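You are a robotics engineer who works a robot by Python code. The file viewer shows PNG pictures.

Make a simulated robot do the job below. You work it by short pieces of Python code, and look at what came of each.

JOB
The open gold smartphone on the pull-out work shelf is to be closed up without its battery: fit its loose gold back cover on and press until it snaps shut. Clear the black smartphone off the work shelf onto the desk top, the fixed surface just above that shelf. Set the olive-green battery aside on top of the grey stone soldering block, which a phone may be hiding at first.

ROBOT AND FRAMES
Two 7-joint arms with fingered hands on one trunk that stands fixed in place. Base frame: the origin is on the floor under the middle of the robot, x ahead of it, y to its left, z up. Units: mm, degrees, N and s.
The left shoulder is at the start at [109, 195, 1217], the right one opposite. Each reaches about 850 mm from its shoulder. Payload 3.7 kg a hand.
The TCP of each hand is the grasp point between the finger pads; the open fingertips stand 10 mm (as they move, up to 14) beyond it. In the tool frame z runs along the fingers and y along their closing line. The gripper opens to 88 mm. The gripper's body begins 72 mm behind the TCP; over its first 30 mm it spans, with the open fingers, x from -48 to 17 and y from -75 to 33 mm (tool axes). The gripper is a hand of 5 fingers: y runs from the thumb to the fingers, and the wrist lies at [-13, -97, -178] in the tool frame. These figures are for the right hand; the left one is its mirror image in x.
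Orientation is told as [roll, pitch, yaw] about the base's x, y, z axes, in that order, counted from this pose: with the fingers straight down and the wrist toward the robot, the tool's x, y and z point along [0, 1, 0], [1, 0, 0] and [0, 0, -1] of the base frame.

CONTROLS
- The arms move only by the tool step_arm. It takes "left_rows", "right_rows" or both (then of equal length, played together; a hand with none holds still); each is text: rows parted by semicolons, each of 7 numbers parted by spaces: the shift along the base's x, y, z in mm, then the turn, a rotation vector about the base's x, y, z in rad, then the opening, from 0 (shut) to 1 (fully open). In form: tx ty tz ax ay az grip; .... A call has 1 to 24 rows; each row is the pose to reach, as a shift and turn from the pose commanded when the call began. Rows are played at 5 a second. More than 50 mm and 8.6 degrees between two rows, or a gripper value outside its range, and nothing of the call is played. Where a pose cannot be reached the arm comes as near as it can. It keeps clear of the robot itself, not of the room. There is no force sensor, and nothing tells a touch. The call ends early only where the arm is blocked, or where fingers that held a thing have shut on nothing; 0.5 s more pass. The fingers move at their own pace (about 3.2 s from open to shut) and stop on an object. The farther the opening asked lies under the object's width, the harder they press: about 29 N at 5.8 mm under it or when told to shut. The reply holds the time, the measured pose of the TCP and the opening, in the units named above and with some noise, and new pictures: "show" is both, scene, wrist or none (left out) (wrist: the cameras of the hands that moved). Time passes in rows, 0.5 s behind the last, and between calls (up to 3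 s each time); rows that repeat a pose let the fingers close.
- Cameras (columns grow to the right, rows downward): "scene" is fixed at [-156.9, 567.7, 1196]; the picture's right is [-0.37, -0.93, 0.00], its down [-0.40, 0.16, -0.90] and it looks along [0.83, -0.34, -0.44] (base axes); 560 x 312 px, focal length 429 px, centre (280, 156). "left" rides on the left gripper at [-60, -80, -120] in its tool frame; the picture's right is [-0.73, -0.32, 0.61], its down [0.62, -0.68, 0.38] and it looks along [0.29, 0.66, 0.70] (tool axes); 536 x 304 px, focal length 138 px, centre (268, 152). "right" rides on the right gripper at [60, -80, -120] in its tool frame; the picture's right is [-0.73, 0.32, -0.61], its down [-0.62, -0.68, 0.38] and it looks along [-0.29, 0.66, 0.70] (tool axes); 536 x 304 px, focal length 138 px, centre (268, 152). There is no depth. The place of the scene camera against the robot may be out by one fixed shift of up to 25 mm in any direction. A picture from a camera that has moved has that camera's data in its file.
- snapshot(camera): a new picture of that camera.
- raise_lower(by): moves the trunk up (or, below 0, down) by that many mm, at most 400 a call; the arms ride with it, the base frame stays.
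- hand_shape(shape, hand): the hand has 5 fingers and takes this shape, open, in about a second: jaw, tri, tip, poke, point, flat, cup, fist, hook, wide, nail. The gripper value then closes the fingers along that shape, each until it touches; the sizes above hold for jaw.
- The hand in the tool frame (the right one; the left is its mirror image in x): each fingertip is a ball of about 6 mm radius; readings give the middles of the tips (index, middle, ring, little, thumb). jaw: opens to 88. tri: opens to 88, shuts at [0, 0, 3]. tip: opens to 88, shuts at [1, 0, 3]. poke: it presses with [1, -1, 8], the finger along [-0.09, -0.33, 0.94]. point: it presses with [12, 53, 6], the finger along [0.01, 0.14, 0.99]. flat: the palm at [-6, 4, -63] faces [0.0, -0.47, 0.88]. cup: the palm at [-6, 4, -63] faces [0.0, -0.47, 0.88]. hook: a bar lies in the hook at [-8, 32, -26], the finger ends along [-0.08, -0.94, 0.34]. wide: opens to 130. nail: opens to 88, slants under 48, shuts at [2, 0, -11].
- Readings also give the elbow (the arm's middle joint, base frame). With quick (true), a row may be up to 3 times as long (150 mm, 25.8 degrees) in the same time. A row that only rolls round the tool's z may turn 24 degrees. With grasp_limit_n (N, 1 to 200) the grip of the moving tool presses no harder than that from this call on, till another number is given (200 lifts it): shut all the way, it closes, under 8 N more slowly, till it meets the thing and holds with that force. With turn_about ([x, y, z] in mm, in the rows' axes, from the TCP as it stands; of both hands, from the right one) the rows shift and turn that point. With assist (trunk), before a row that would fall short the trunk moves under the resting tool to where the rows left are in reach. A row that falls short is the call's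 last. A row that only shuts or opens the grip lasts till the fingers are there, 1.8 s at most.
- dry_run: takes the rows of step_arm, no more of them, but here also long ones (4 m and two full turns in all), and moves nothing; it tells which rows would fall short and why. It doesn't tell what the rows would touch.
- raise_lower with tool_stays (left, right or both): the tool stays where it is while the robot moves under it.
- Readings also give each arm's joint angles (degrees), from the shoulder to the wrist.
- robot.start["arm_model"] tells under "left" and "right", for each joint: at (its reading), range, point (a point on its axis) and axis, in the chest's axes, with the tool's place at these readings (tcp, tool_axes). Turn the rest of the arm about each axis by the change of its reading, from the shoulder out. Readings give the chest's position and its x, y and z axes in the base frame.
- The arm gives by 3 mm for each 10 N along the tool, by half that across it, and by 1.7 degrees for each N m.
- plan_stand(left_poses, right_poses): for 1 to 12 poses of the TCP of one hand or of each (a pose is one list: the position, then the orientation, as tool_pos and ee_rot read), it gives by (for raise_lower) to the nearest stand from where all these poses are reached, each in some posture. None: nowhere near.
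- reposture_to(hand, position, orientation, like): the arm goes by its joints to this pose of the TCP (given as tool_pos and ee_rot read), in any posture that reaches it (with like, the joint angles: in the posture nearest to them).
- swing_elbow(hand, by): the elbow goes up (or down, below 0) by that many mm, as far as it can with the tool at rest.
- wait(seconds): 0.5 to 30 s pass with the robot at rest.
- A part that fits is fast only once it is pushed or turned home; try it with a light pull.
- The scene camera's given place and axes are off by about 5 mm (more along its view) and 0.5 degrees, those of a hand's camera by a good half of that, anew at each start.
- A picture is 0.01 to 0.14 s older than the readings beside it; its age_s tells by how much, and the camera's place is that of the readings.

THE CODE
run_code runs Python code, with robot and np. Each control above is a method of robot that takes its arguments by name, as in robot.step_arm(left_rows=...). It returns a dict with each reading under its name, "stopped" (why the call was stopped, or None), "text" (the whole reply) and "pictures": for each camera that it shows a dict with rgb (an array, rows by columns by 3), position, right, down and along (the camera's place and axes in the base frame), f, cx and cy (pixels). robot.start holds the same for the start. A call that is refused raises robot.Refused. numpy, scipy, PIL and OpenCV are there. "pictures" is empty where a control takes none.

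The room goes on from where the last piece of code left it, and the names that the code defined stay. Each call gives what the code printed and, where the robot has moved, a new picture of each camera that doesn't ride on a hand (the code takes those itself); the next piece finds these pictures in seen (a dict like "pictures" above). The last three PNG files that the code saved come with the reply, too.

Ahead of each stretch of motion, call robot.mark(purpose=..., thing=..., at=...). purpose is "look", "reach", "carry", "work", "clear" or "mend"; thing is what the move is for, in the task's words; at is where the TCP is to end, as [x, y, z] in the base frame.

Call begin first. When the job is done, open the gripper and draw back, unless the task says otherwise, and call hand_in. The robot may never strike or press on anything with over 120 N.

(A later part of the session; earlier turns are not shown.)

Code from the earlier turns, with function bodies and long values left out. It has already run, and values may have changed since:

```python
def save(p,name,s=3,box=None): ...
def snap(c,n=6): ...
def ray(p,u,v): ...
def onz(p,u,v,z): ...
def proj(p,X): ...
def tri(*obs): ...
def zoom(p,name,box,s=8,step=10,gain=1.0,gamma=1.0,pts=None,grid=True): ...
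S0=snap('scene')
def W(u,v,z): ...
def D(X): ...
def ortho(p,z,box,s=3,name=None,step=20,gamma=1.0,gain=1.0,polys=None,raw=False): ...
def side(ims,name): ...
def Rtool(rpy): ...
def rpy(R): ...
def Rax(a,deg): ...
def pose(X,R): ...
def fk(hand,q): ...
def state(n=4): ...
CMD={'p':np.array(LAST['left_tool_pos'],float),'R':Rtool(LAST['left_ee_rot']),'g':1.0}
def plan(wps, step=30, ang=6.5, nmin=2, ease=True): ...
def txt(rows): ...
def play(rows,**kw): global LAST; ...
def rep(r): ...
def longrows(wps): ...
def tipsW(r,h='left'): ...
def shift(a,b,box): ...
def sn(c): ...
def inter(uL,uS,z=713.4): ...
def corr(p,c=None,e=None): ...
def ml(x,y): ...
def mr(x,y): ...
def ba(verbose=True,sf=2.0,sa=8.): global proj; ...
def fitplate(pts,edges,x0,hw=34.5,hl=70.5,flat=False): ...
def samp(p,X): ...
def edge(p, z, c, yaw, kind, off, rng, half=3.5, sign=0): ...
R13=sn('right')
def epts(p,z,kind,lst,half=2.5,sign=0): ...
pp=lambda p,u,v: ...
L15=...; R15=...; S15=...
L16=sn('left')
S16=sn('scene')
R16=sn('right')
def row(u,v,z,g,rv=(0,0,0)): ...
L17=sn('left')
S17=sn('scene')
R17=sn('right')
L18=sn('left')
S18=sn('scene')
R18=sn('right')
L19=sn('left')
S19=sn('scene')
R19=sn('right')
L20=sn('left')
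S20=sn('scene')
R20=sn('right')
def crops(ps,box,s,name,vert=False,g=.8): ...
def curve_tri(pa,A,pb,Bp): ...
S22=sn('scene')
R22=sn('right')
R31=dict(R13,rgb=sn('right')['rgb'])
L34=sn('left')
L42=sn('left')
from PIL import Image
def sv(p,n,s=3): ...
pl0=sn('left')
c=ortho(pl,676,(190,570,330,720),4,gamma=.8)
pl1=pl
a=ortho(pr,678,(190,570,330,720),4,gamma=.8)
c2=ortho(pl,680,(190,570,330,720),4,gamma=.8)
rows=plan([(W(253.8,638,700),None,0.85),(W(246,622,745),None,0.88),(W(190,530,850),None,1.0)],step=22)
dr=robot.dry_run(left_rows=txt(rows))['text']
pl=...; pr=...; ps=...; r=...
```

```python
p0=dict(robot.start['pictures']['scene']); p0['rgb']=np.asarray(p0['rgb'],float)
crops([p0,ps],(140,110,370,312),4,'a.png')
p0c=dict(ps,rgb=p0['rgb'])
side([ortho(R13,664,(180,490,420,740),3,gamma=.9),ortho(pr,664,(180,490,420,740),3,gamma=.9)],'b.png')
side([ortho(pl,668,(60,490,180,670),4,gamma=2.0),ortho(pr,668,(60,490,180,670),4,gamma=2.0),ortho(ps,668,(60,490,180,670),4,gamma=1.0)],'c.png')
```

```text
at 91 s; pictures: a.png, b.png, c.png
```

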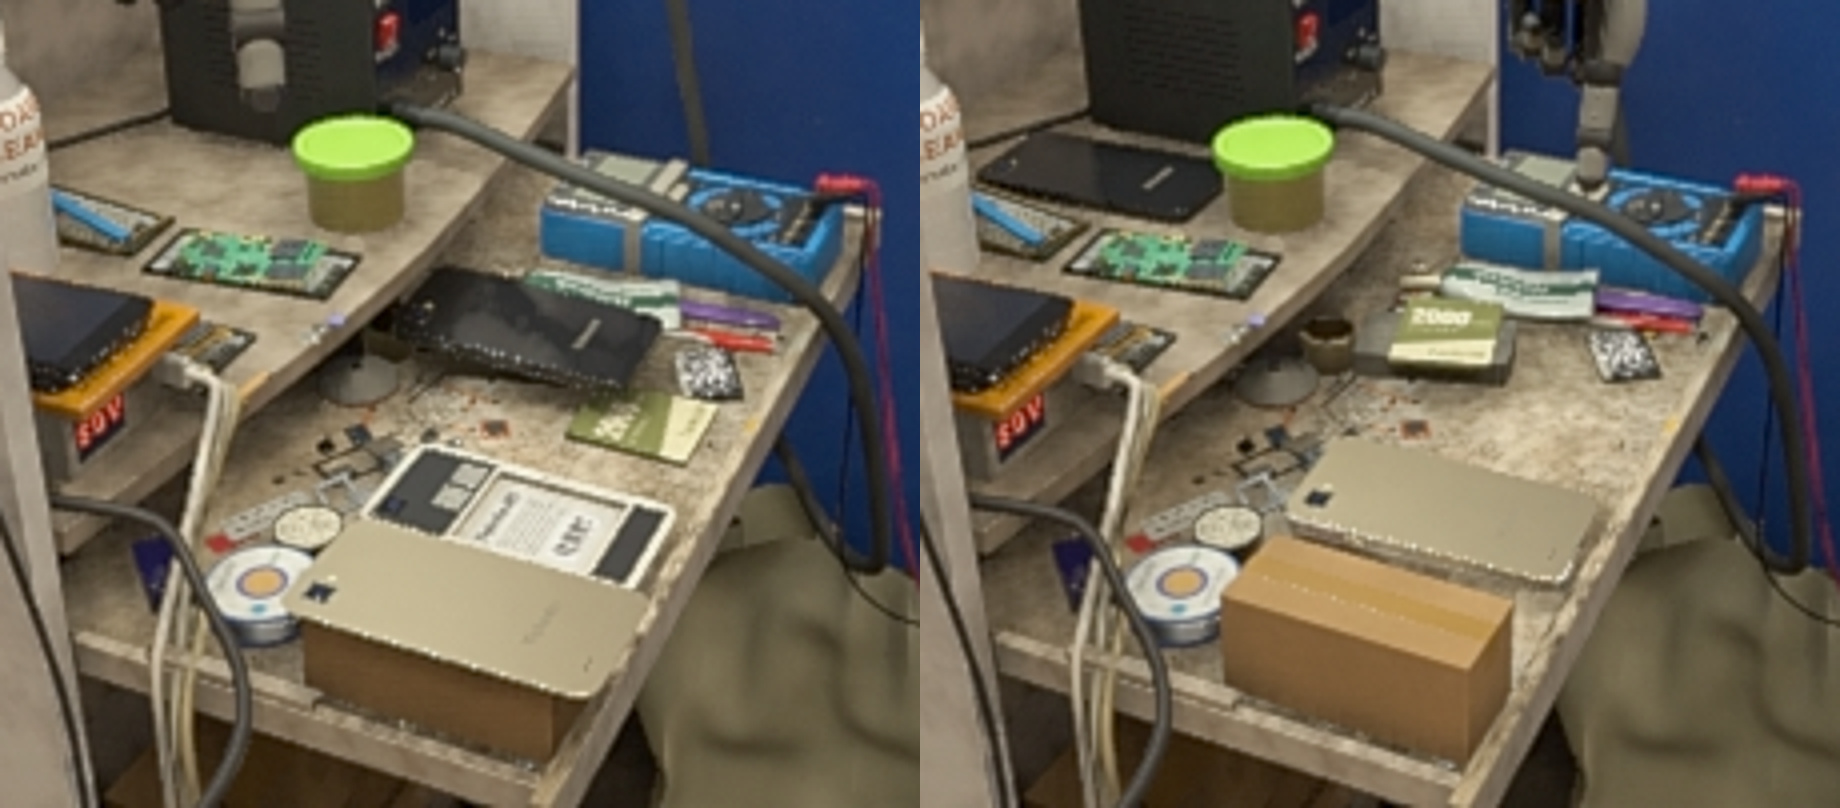

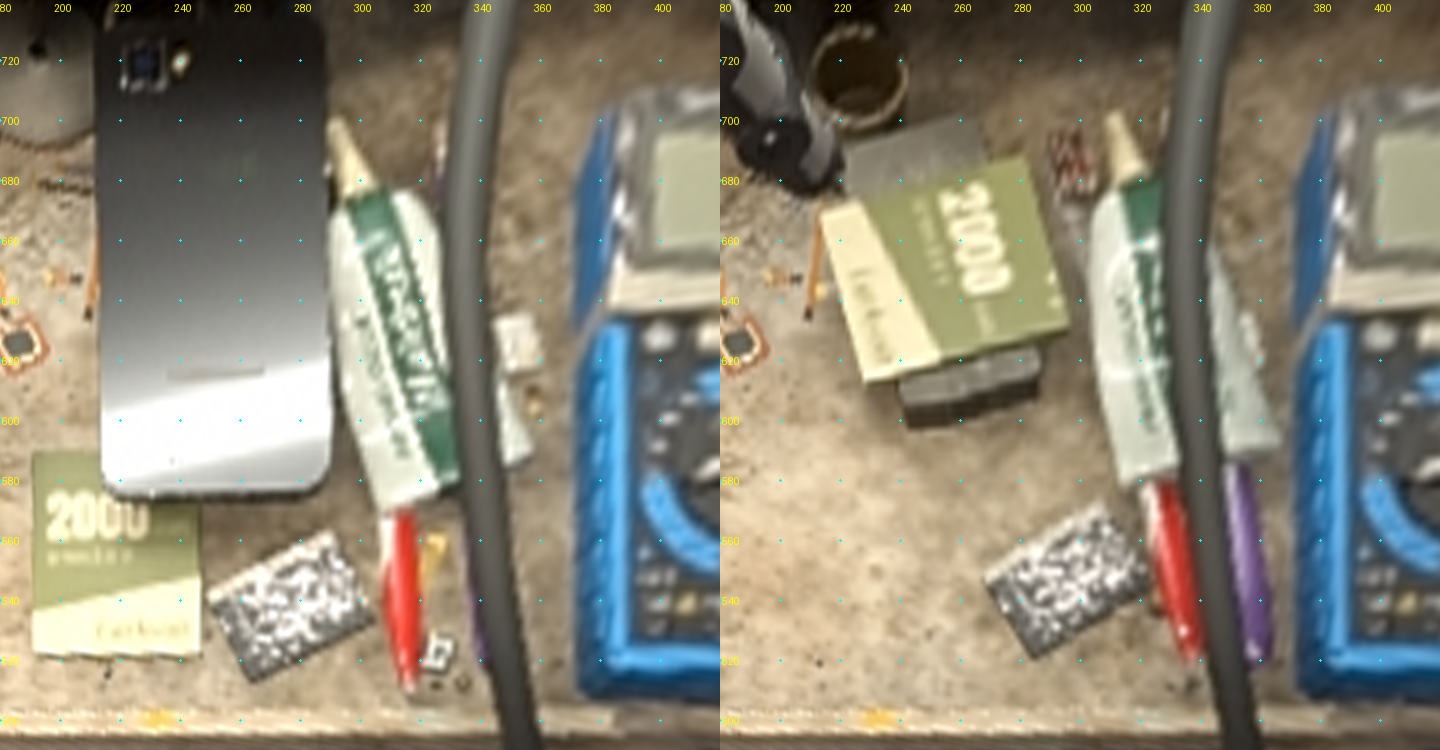

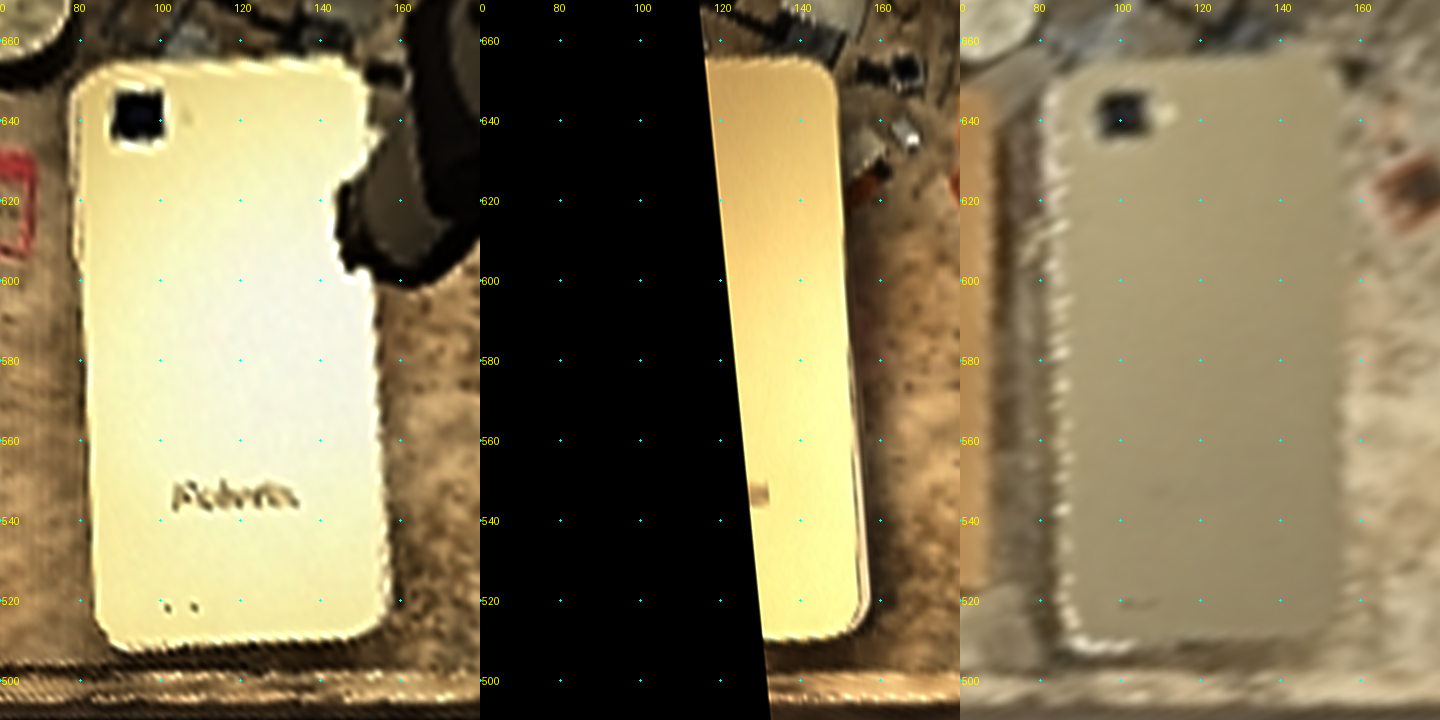

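```python
names=[(k,v) for k,v in list(globals().items()) if isinstance(v,dict) and 'rgb' in v and 'position' in v]
for k,v in names: print(k,D(np.array(v['position'])).round(0),np.asarray(v['rgb']).shape, end=' | ')
def avg(cam,n=4):
    ps_=[sn(cam) for _ in range(n)]
    return dict(ps_[0],rgb=np.mean([p['rgb'] for p in ps_],0))
PL=avg('left');PS=avg('scene');PR=dict(R13,rgb=avg('right')['rgb'])
zoom(PL,'l.png',(265,205,375,290),11,gamma=1.6,grid=False)
zoom(PS,'s.png',(222,210,318,265),14,gamma=1,grid=False)
zoom(PR,'r.png',(0,85,60,195),9,gamma=1.6,grid=False)
```

```text
S0 [-512.  290. 1196.] (312, 560, 3) | L0 [ -96.  493. 1107.] (304, 536, 3) | R0 [ 261.  407. 1121.] (304, 536, 3) | Lc [ -96.  492. 1110.] (304, 536, 3) | Sc [-506.  293. 1176.] (312, 560, 3) | Rc [ 262.  408. 1120.] (304, 536, 3) | p [ 267.  409. 1019.] (304, 536, 3) | L1 [ -97.  493. 1008.] (304, 536, 3) | R1 [ 260.  404. 1023.] (304, 536, 3) | L2 [-86. 486. 880.] (304, 536, 3) | S2 [-512.  290. 1196.] (312, 560, 3) | L3 [-86. 486. 880.] (304, 536, 3) | R3 [ 261.  407. 1022.] (304, 536, 3) | S3 [-512.  290. 1196.] (312, 560, 3) | L4 [-85. 492. 838.] (304, 536, 3) | S4 [-512.  290. 1196.] (312, 560, 3) | L5 [-86. 490. 834.] (304, 536, 3) | S5 [-512.  290. 1196.] (312, 560, 3) | L6 [-86. 490. 834.] (304, 536, 3) | S6 [-512.  290. 1196.] (312, 560, 3) | R6 [ 261.  407. 1022.] (304, 536, 3) | L7 [-85. 492. 838.] (304, 536, 3) | S7 [-512.  290. 1196.] (312, 560, 3) | L8 [-85. 492. 838.] (304, 536, 3) | S8 [-512.  290. 1196.] (312, 560, 3) | L9 [-86. 491. 848.] (304, 536, 3) | S9 [-512.  290. 1196.] (312, 560, 3) | L10 [-86. 491. 848.] (304, 536, 3) | L11 [-85. 492. 831.] (304, 536, 3) | S11 [-512.  290. 1196.] (312, 560, 3) | L12 [-85. 492. 830.] (304, 536, 3) | S12 [-512.  290. 1196.] (312, 560, 3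) | L13 [ 31. 514. 815.] (304, 536, 3) | S13 [-512.  290. 1196.] (312, 560, 3) | R13 [ 261.  408. 1022.] (304, 536, 3) | L14 [ 31. 514. 815.] (304, 536, 3) | S14 [-512.  290. 1196.] (312, 560, 3) | R14 [ 261.  408. 1022.] (304, 536, 3) | c_ [ 267.  409. 1019.] (304, 536, 3) | L15 [ 33. 523. 797.] (304, 536, 3) | S15 [-512.  290. 1196.] (312, 560, 3) | R15 [ 261.  408. 1022.] (304, 536, 3) | R15c [ 261.  408. 1022.] (304, 536, 3) | R3c [ 261.  408. 1022.] (304, 536, 3) | L16 [ 32. 523. 794.] (304, 536, 3) | S16 [-512.  290. 1196.] (312, 560, 3) | R16 [ 261.  407. 1022.] (304, 536, 3) | p0 [-512.  290. 1196.] (312, 560, 3) | L17 [ 36. 524. 806.] (304, 536, 3) | S17 [-512.  290. 1196.] (312, 560, 3) | R17 [ 261.  405. 1021.] (304, 536, 3) | L18 [ 32. 526. 813.] (304, 536, 3) | S18 [-512.  290. 1196.] (312, 560, 3) | R18 [ 260.  407. 1022.] (304, 536, 3) | s_ [-512.  290. 1196.] (312, 560, 3) | L19 [ 33. 525. 800.] (304, 536, 3) | S19 [-512.  290. 1196.] (312, 560, 3) | R19 [ 261.  407. 1021.] (304, 536, 3) | L20 [ 33. 525. 804.] (304, 536, 3) | S20 [-512.  290. 1196.] (312, 560, 3) | R20 [ 261.  407. 1021.] (304, 536, 3) | L21 [170. 547. 821.] (304, 536, 3) | S21 [-512.  290. 1196.] (312, 560, 3) | R21 [ 261.  407. 1021.] (304, 536, 3) | L22 [173. 545. 803.] (304, 536, 3) | S22 [-512.  290. 1196.] (312, 560, 3) | R22 [ 261.  407. 1021.] (304, 536, 3) | L23 [159. 503. 838.] (304, 536, 3) | S23 [-512.  290. 1196.] (312, 560, 3) | R23 [ 261.  407. 1021.] (304, 536, 3) | L24 [159. 503. 838.] (304, 536, 3) | S24 [-512.  290. 1196.] (312, 560, 3) | R24 [ 261.  408. 1022.] (304, 536, 3) | L25 [173. 521. 805.] (304, 536, 3) | S25 [-512.  290. 1196.] (312, 560, 3) | R25 [ 261.  408. 1022.] (304, 536, 3) | L26 [173. 521. 805.] (304, 536, 3) | S26 [-512.  290. 1196.] (312, 560, 3) | R26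 [ 261.  408. 1022.] (304, 536, 3) | L27 [167. 526. 821.] (304, 536, 3) | S27 [-512.  290. 1196.] (312, 560, 3) | R27 [ 261.  408. 1022.] (304, 536, 3) | L28 [188. 527. 826.] (304, 536, 3) | S28 [-512.  290. 1196.] (312, 560, 3) | R28 [ 261.  408. 1022.] (304, 536, 3) | L29 [201. 532. 801.] (304, 536, 3) | S29 [-512.  290. 1196.] (312, 560, 3) | R29 [ 261.  408. 1022.] (304, 536, 3) | L30 [161. 524. 839.] (304, 536, 3) | S30 [-512.  290. 1196.] (312, 560, 3) | R30 [ 261.  408. 1022.] (304, 536, 3) | L31 [169. 789. 911.] (304, 536, 3) | S31 [-512.  290. 1196.] (312, 560, 3) | R31 [ 261.  408. 1022.] (304, 536, 3) | L32 [171. 789. 859.] (304, 536, 3) | S32 [-512.  290. 1196.] (312, 560, 3) | L33 [169. 783. 914.] (304, 536, 3) | S33 [-512.  290. 1196.] (312, 560, 3) | R33 [ 261.  408. 1022.] (304, 536, 3) | L34 [139. 496. 800.] (304, 536, 3) | S34 [-512.  290. 1196.] (312, 560, 3) | R34 [ 261.  408. 1022.] (304, 536, 3) | L35 [139. 496. 788.] (304, 536, 3) | L36 [139. 496. 788.] (304, 536, 3) | S36 [-512.  290. 1196.] (312, 560, 3) | R36 [ 261.  408. 1022.] (304, 536, 3) | L37 [139. 496. 788.] (304, 536, 3) | R37 [ 261.  408. 1022.] (304, 536, 3) | S37 [-512.  290. 1196.] (312, 560, 3) | L38 [140. 496. 785.] (304, 536, 3) | R38 [ 261.  408. 1022.] (304, 536, 3) | L39 [140. 498. 784.] (304, 536, 3) | R39 [ 261.  408. 1022.] (304, 536, 3) | S39 [-512.  290. 1196.] (312, 560, 3) | L40 [139. 497. 796.] (304, 536, 3) | R40 [ 261.  408. 1022.] (304, 536, 3) | S40 [-512.  290. 1196.] (312, 560, 3) | L41 [139. 497. 796.] (304, 536, 3) | R41 [ 261.  408. 1022.] (304, 536, 3) | L42 [278. 477. 796.] (304, 536, 3) | R42 [ 260.  406. 1021.] (304, 536, 3) | S42 [-512.  290. 1196.] (312, 560, 3) | L43 [275. 478. 796.] (304, 536, 3) | S43 [-512.  290. 1196.] (312, 560, 3) | pl [128. 451. 972.]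 (304, 536, 3) | ps [-512.  290. 1196.] (312, 560, 3) | pr [ 261.  408. 1022.] (304, 536, 3) | pl0 [277. 477. 789.] (304, 536, 3) | pl1 [192. 561. 804.] (304, 536, 3) | p0c [-512.  290. 1196.] (312, 560, 3) |
at 99 s; pictures: l.png, s.png, r.png
```

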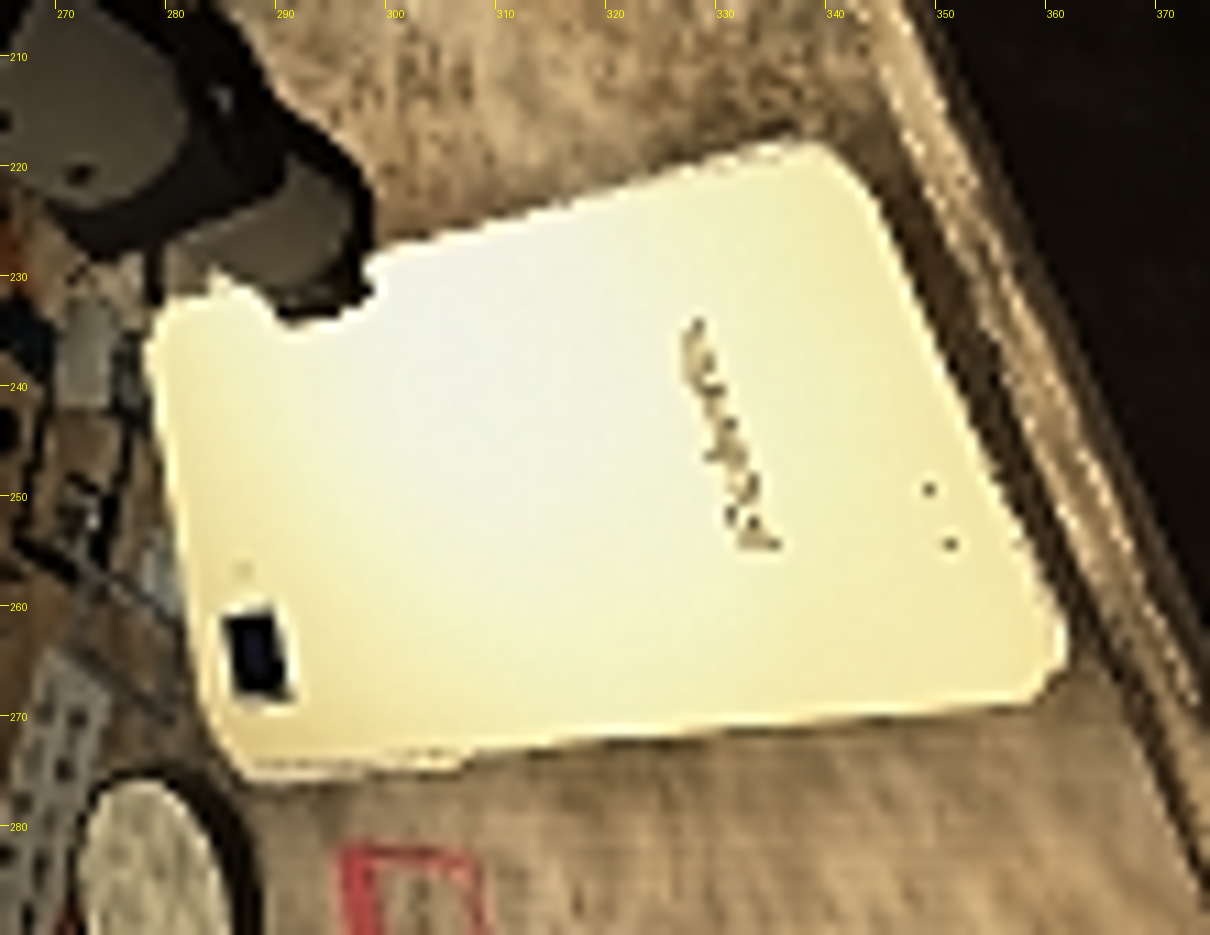

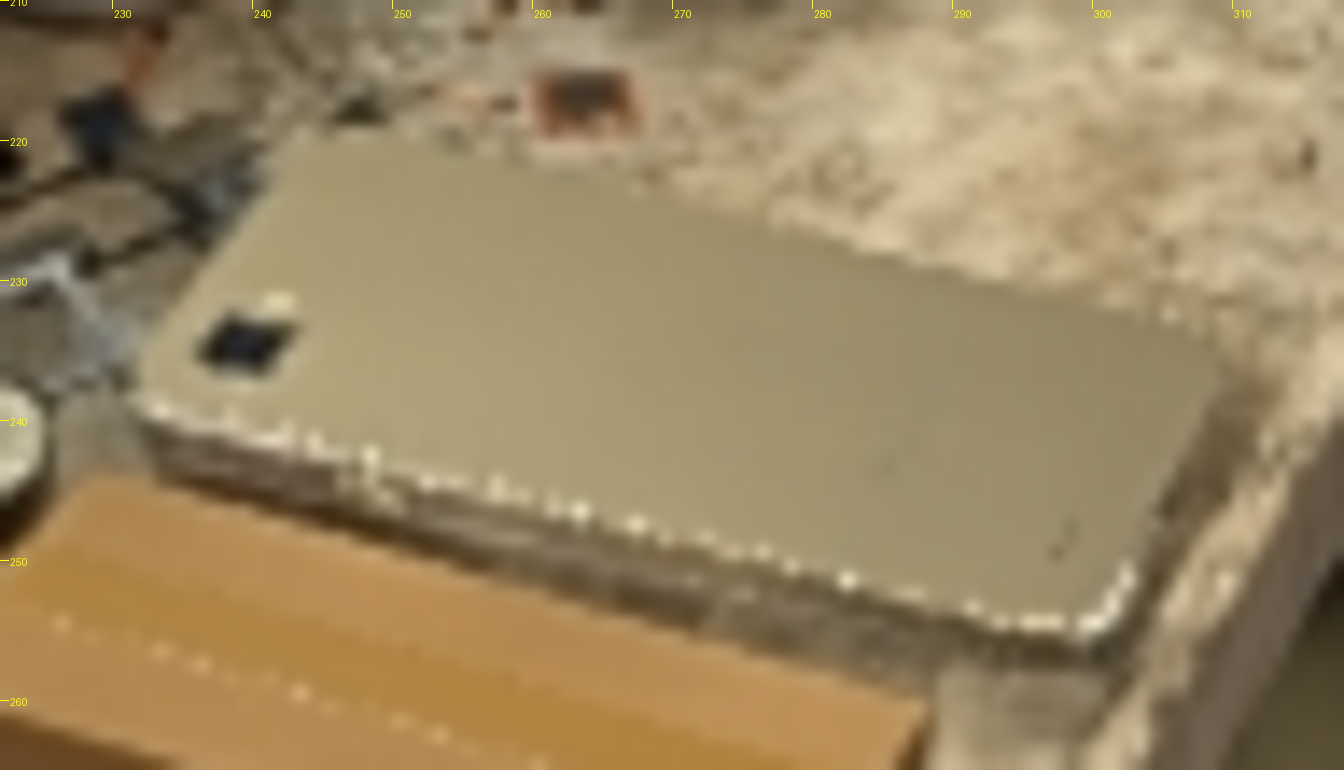

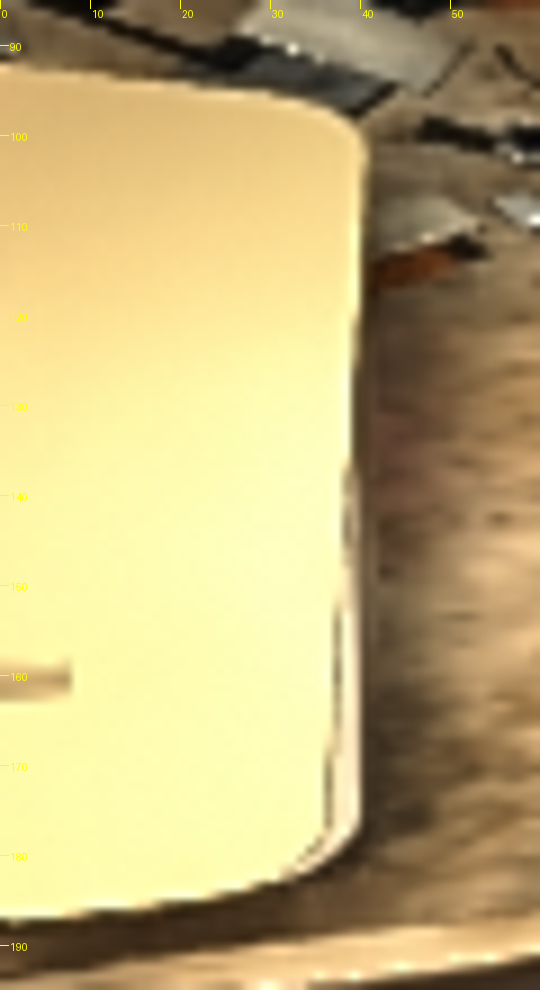

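```python
seq=[R15,R16,R17,R18,R19,R20,R22,R31,PR]
crops([dict(rgb=np.asarray(p['rgb'],float)) for p in seq],(10,85,55,200),4,'a.png',g=1.3)
seq=[S0,S15,S16,S17,S18,S19,S20,S22,PS]
ims=[Image.fromarray(np.clip(np.asarray(p['rgb'],float),0,255).astype(np.uint8)).crop((222,205,318,265)).resize((576,360),Image.BICUBIC) for p in seq]
o=Image.new('RGB',(576*3,360*3));[o.paste(im,(576*(k%3),360*(k//3))) for k,im in enumerate(ims)];o.save('b.png')
seq=[L15,L16,L17,L18,L19,L20]
ims=[Image.fromarray(np.clip(np.asarray(p['rgb'],float),0,255).astype(np.uint8)).crop((200,90,400,260)).resize((600,510),Image.BICUBIC) for p in seq]
o=Image.new('RGB',(600*3,510*2));[o.paste(im,(600*(k%3),510*(k//3))) for k,im in enumerate(ims)];o.save('c.png')
```

```text
at 99 s; pictures: a.png, b.png, c.png
```

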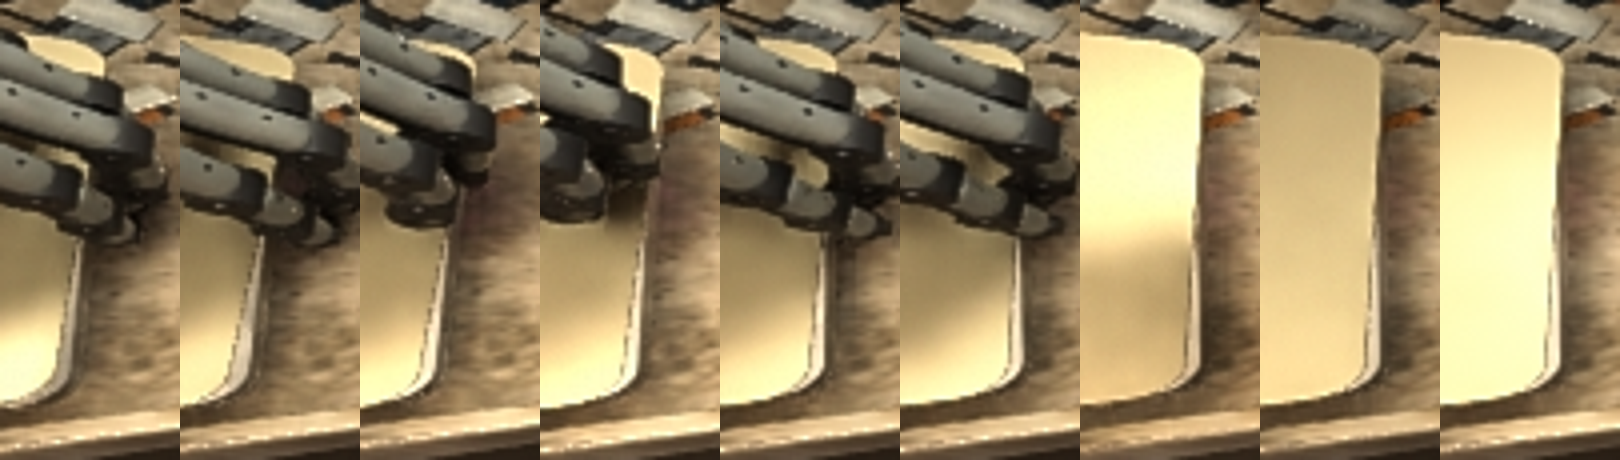

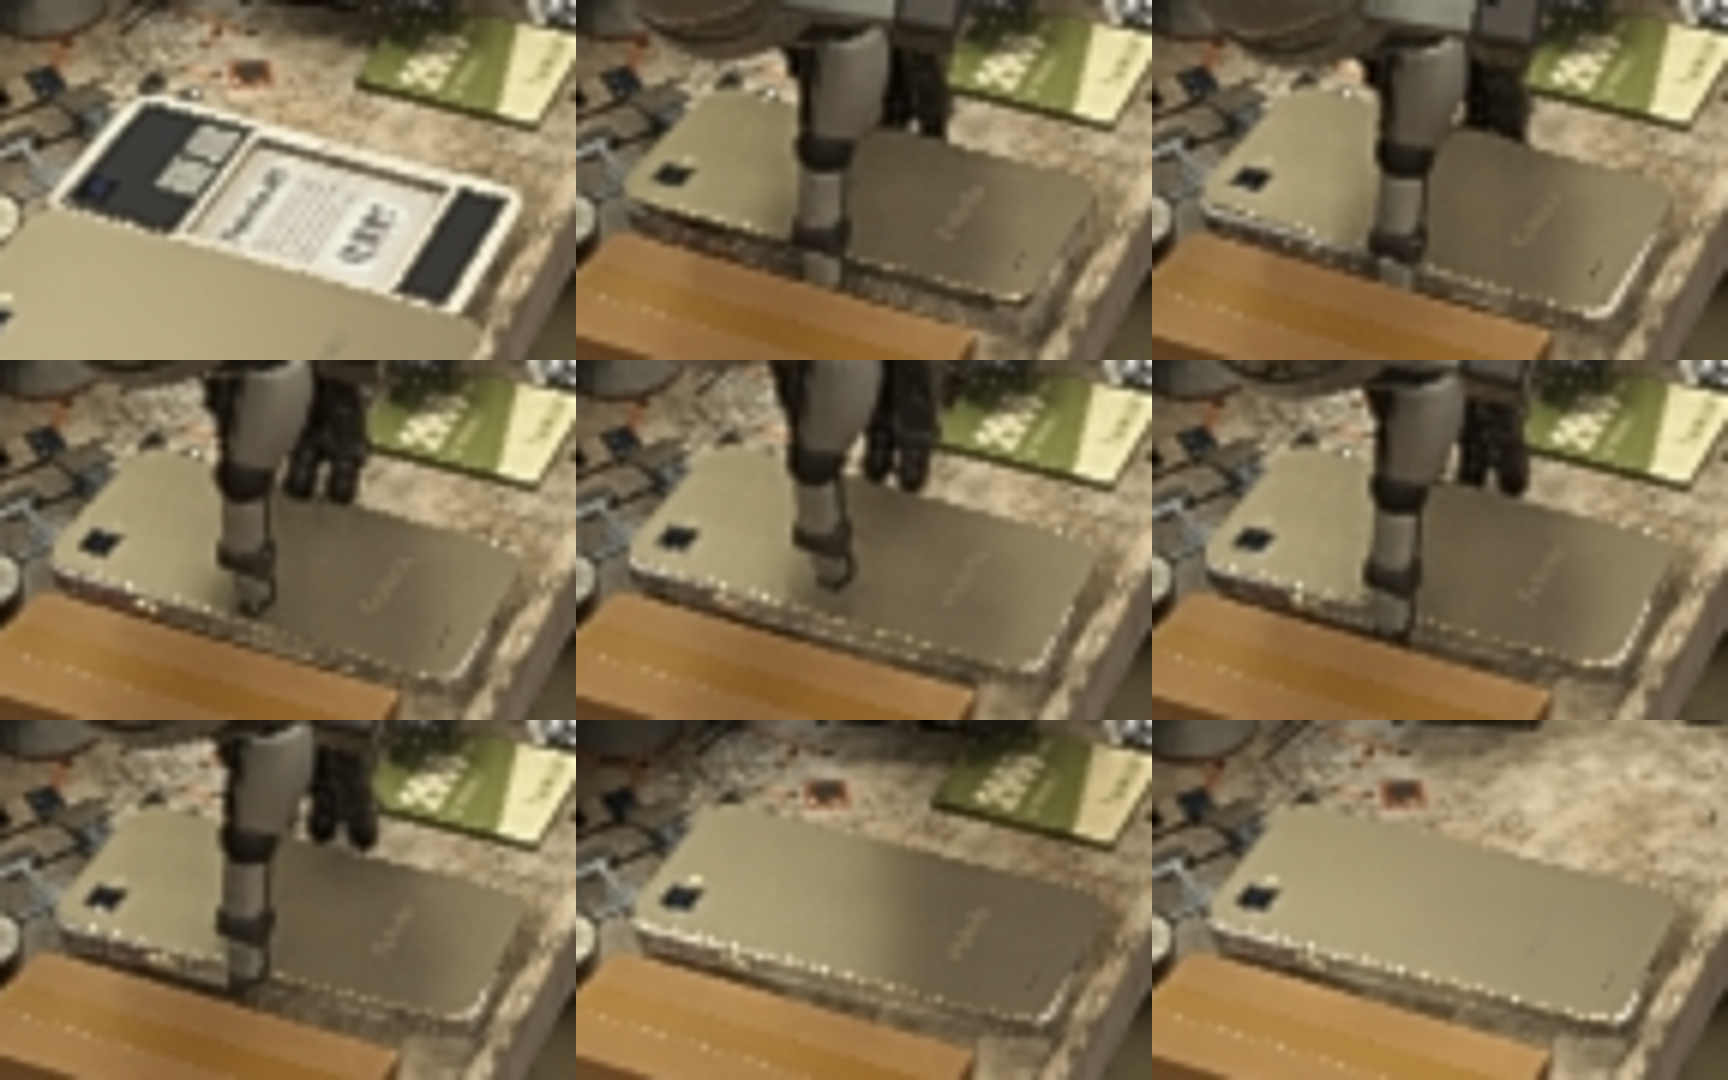

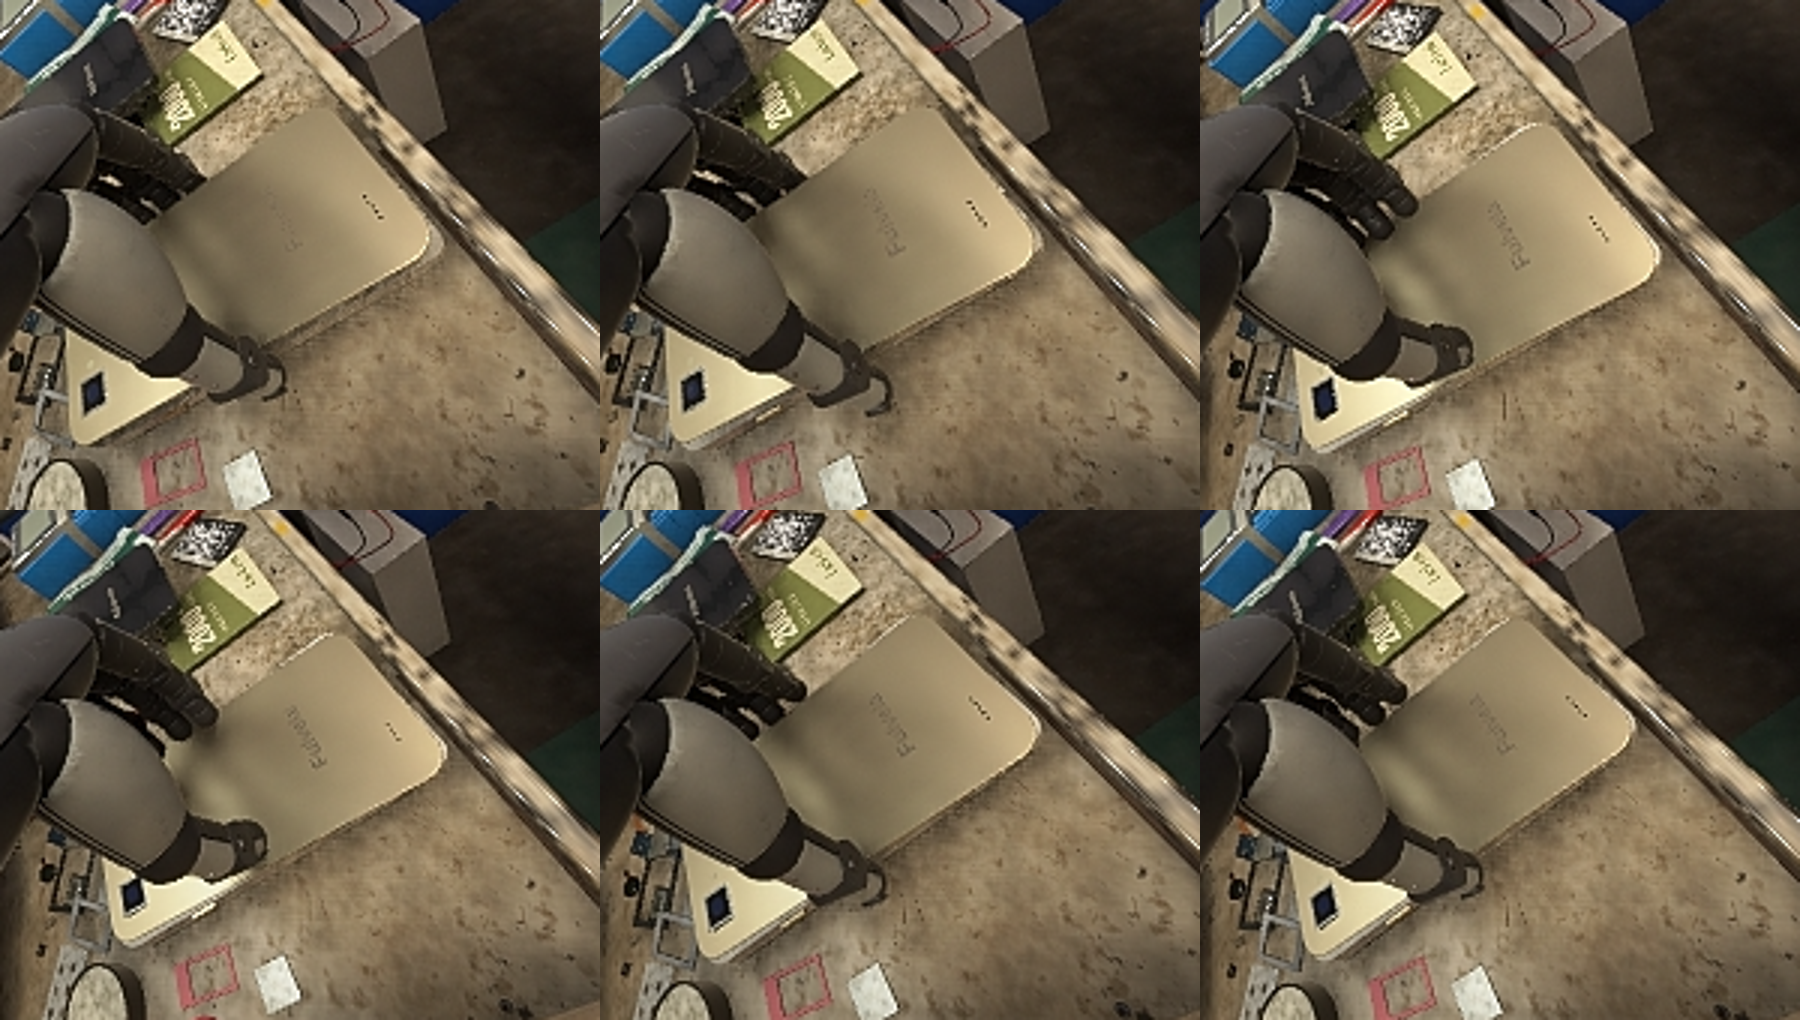

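```python
side([ortho(L16,671,(65,490,170,670),4,gamma=.8),ortho(L18,671,(65,490,170,670),4,gamma=.8),ortho(L34,671,(65,490,170,670),4,gamma=.9),ortho(PL,671,(65,490,170,670),4,gamma=2.0)],'a.png')
crops([dict(rgb=np.asarray(p['rgb'],float)) for p in (L42,pl0)],(185,190,265,290),9,'b.png',g=1)
crops([dict(rgb=np.asarray(p['rgb'],float)) for p in (L16,L19)],(215,150,355,250),6,'c.png',g=.7)
```

```text
at 99 s; pictures: a.png, b.png, c.png
```

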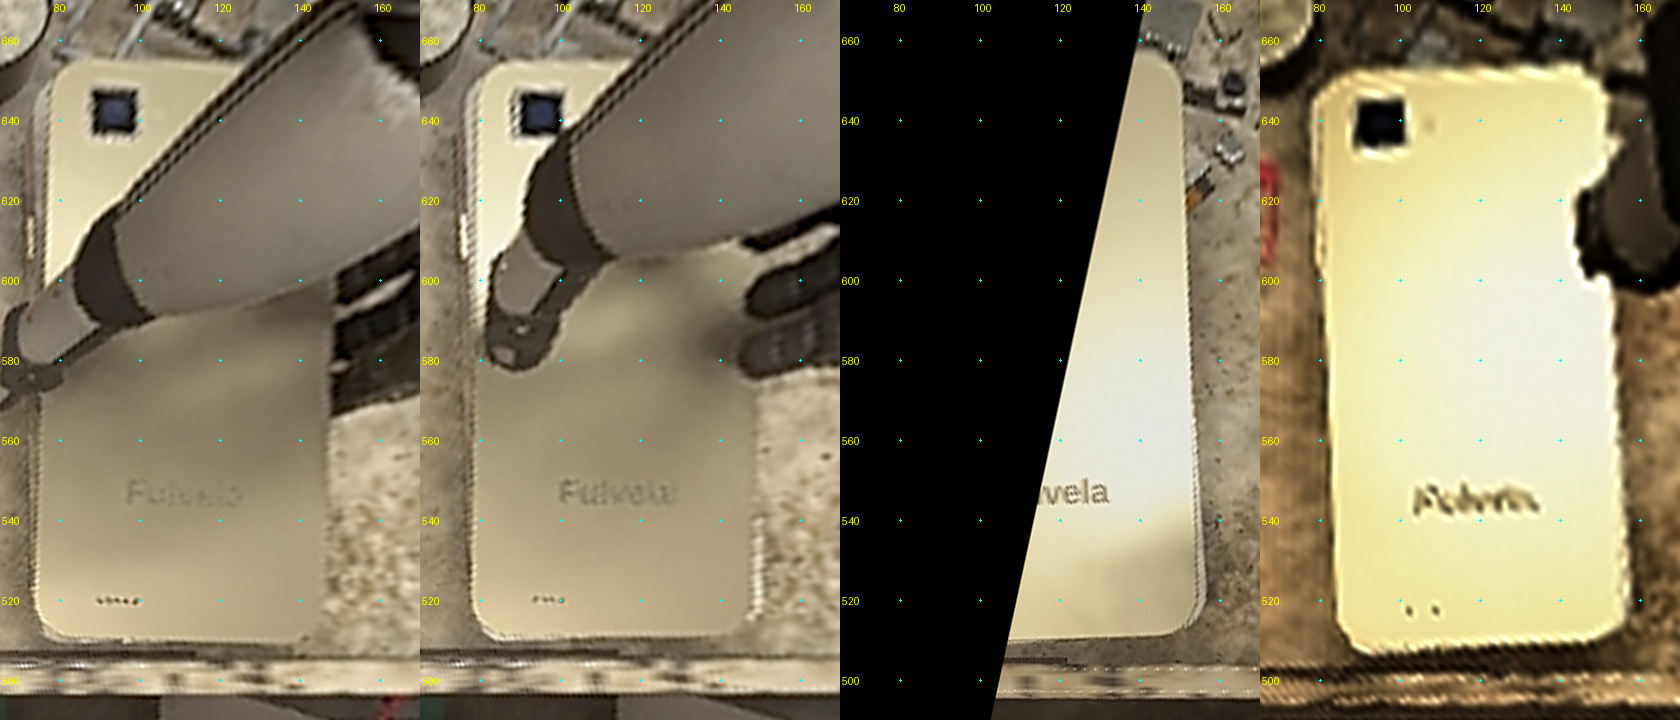

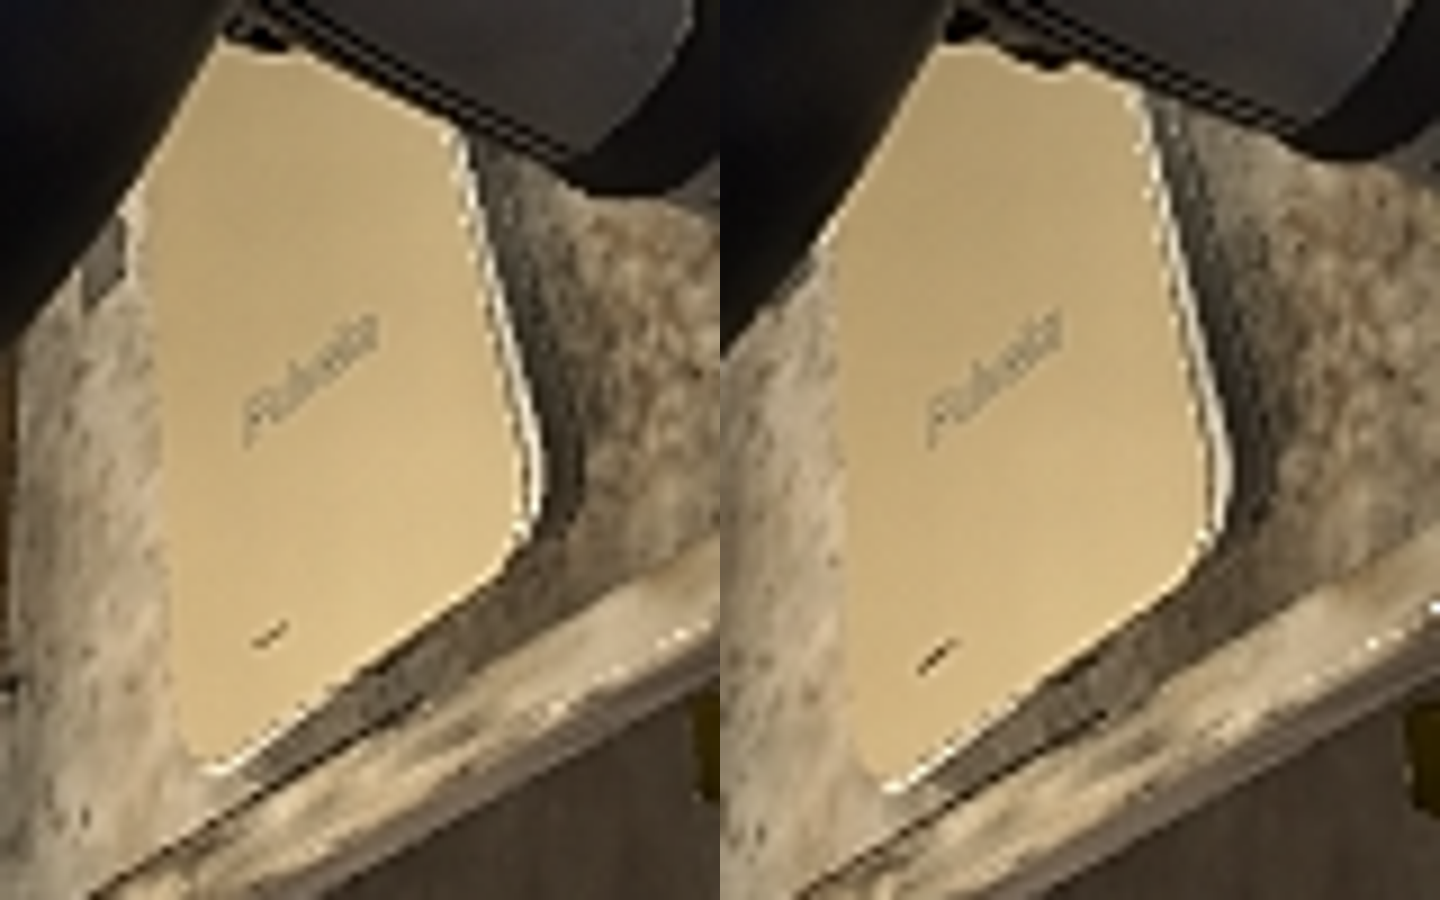

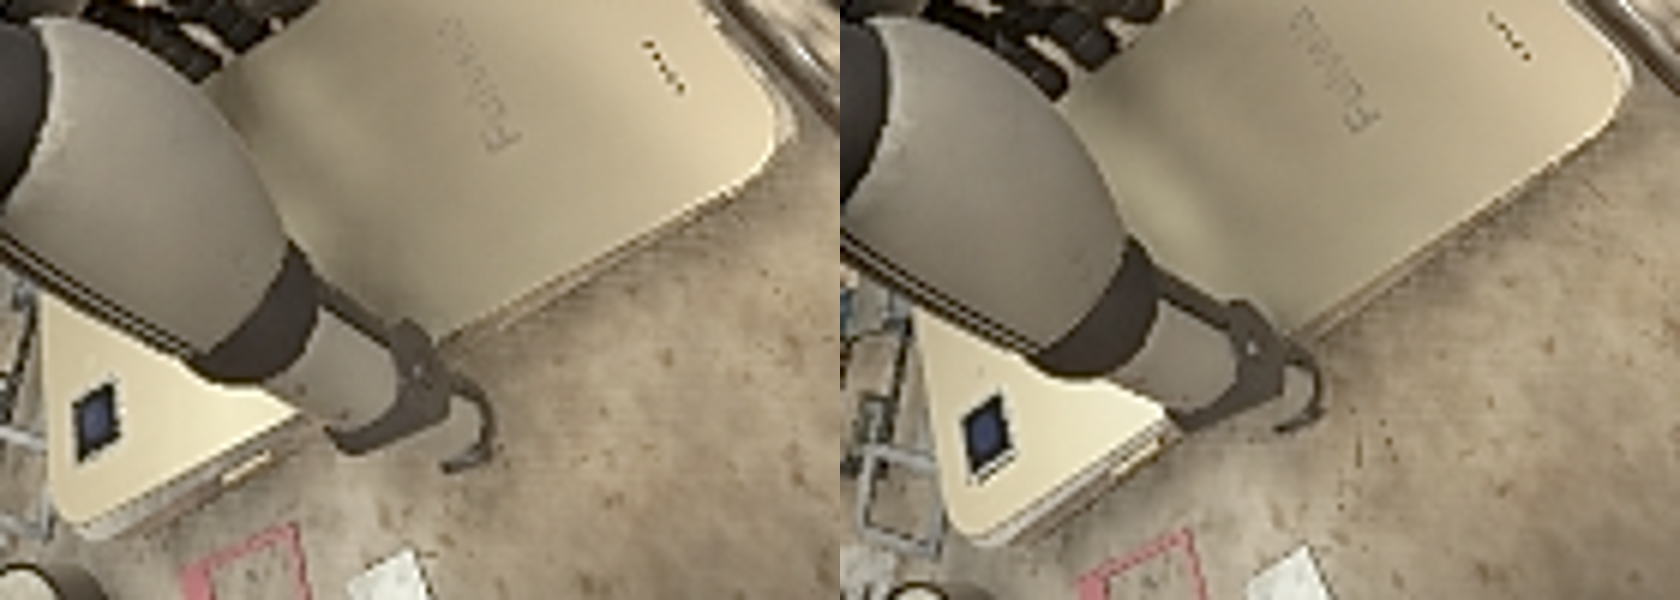

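Request:
hand_in()

```text
Handed in.
```

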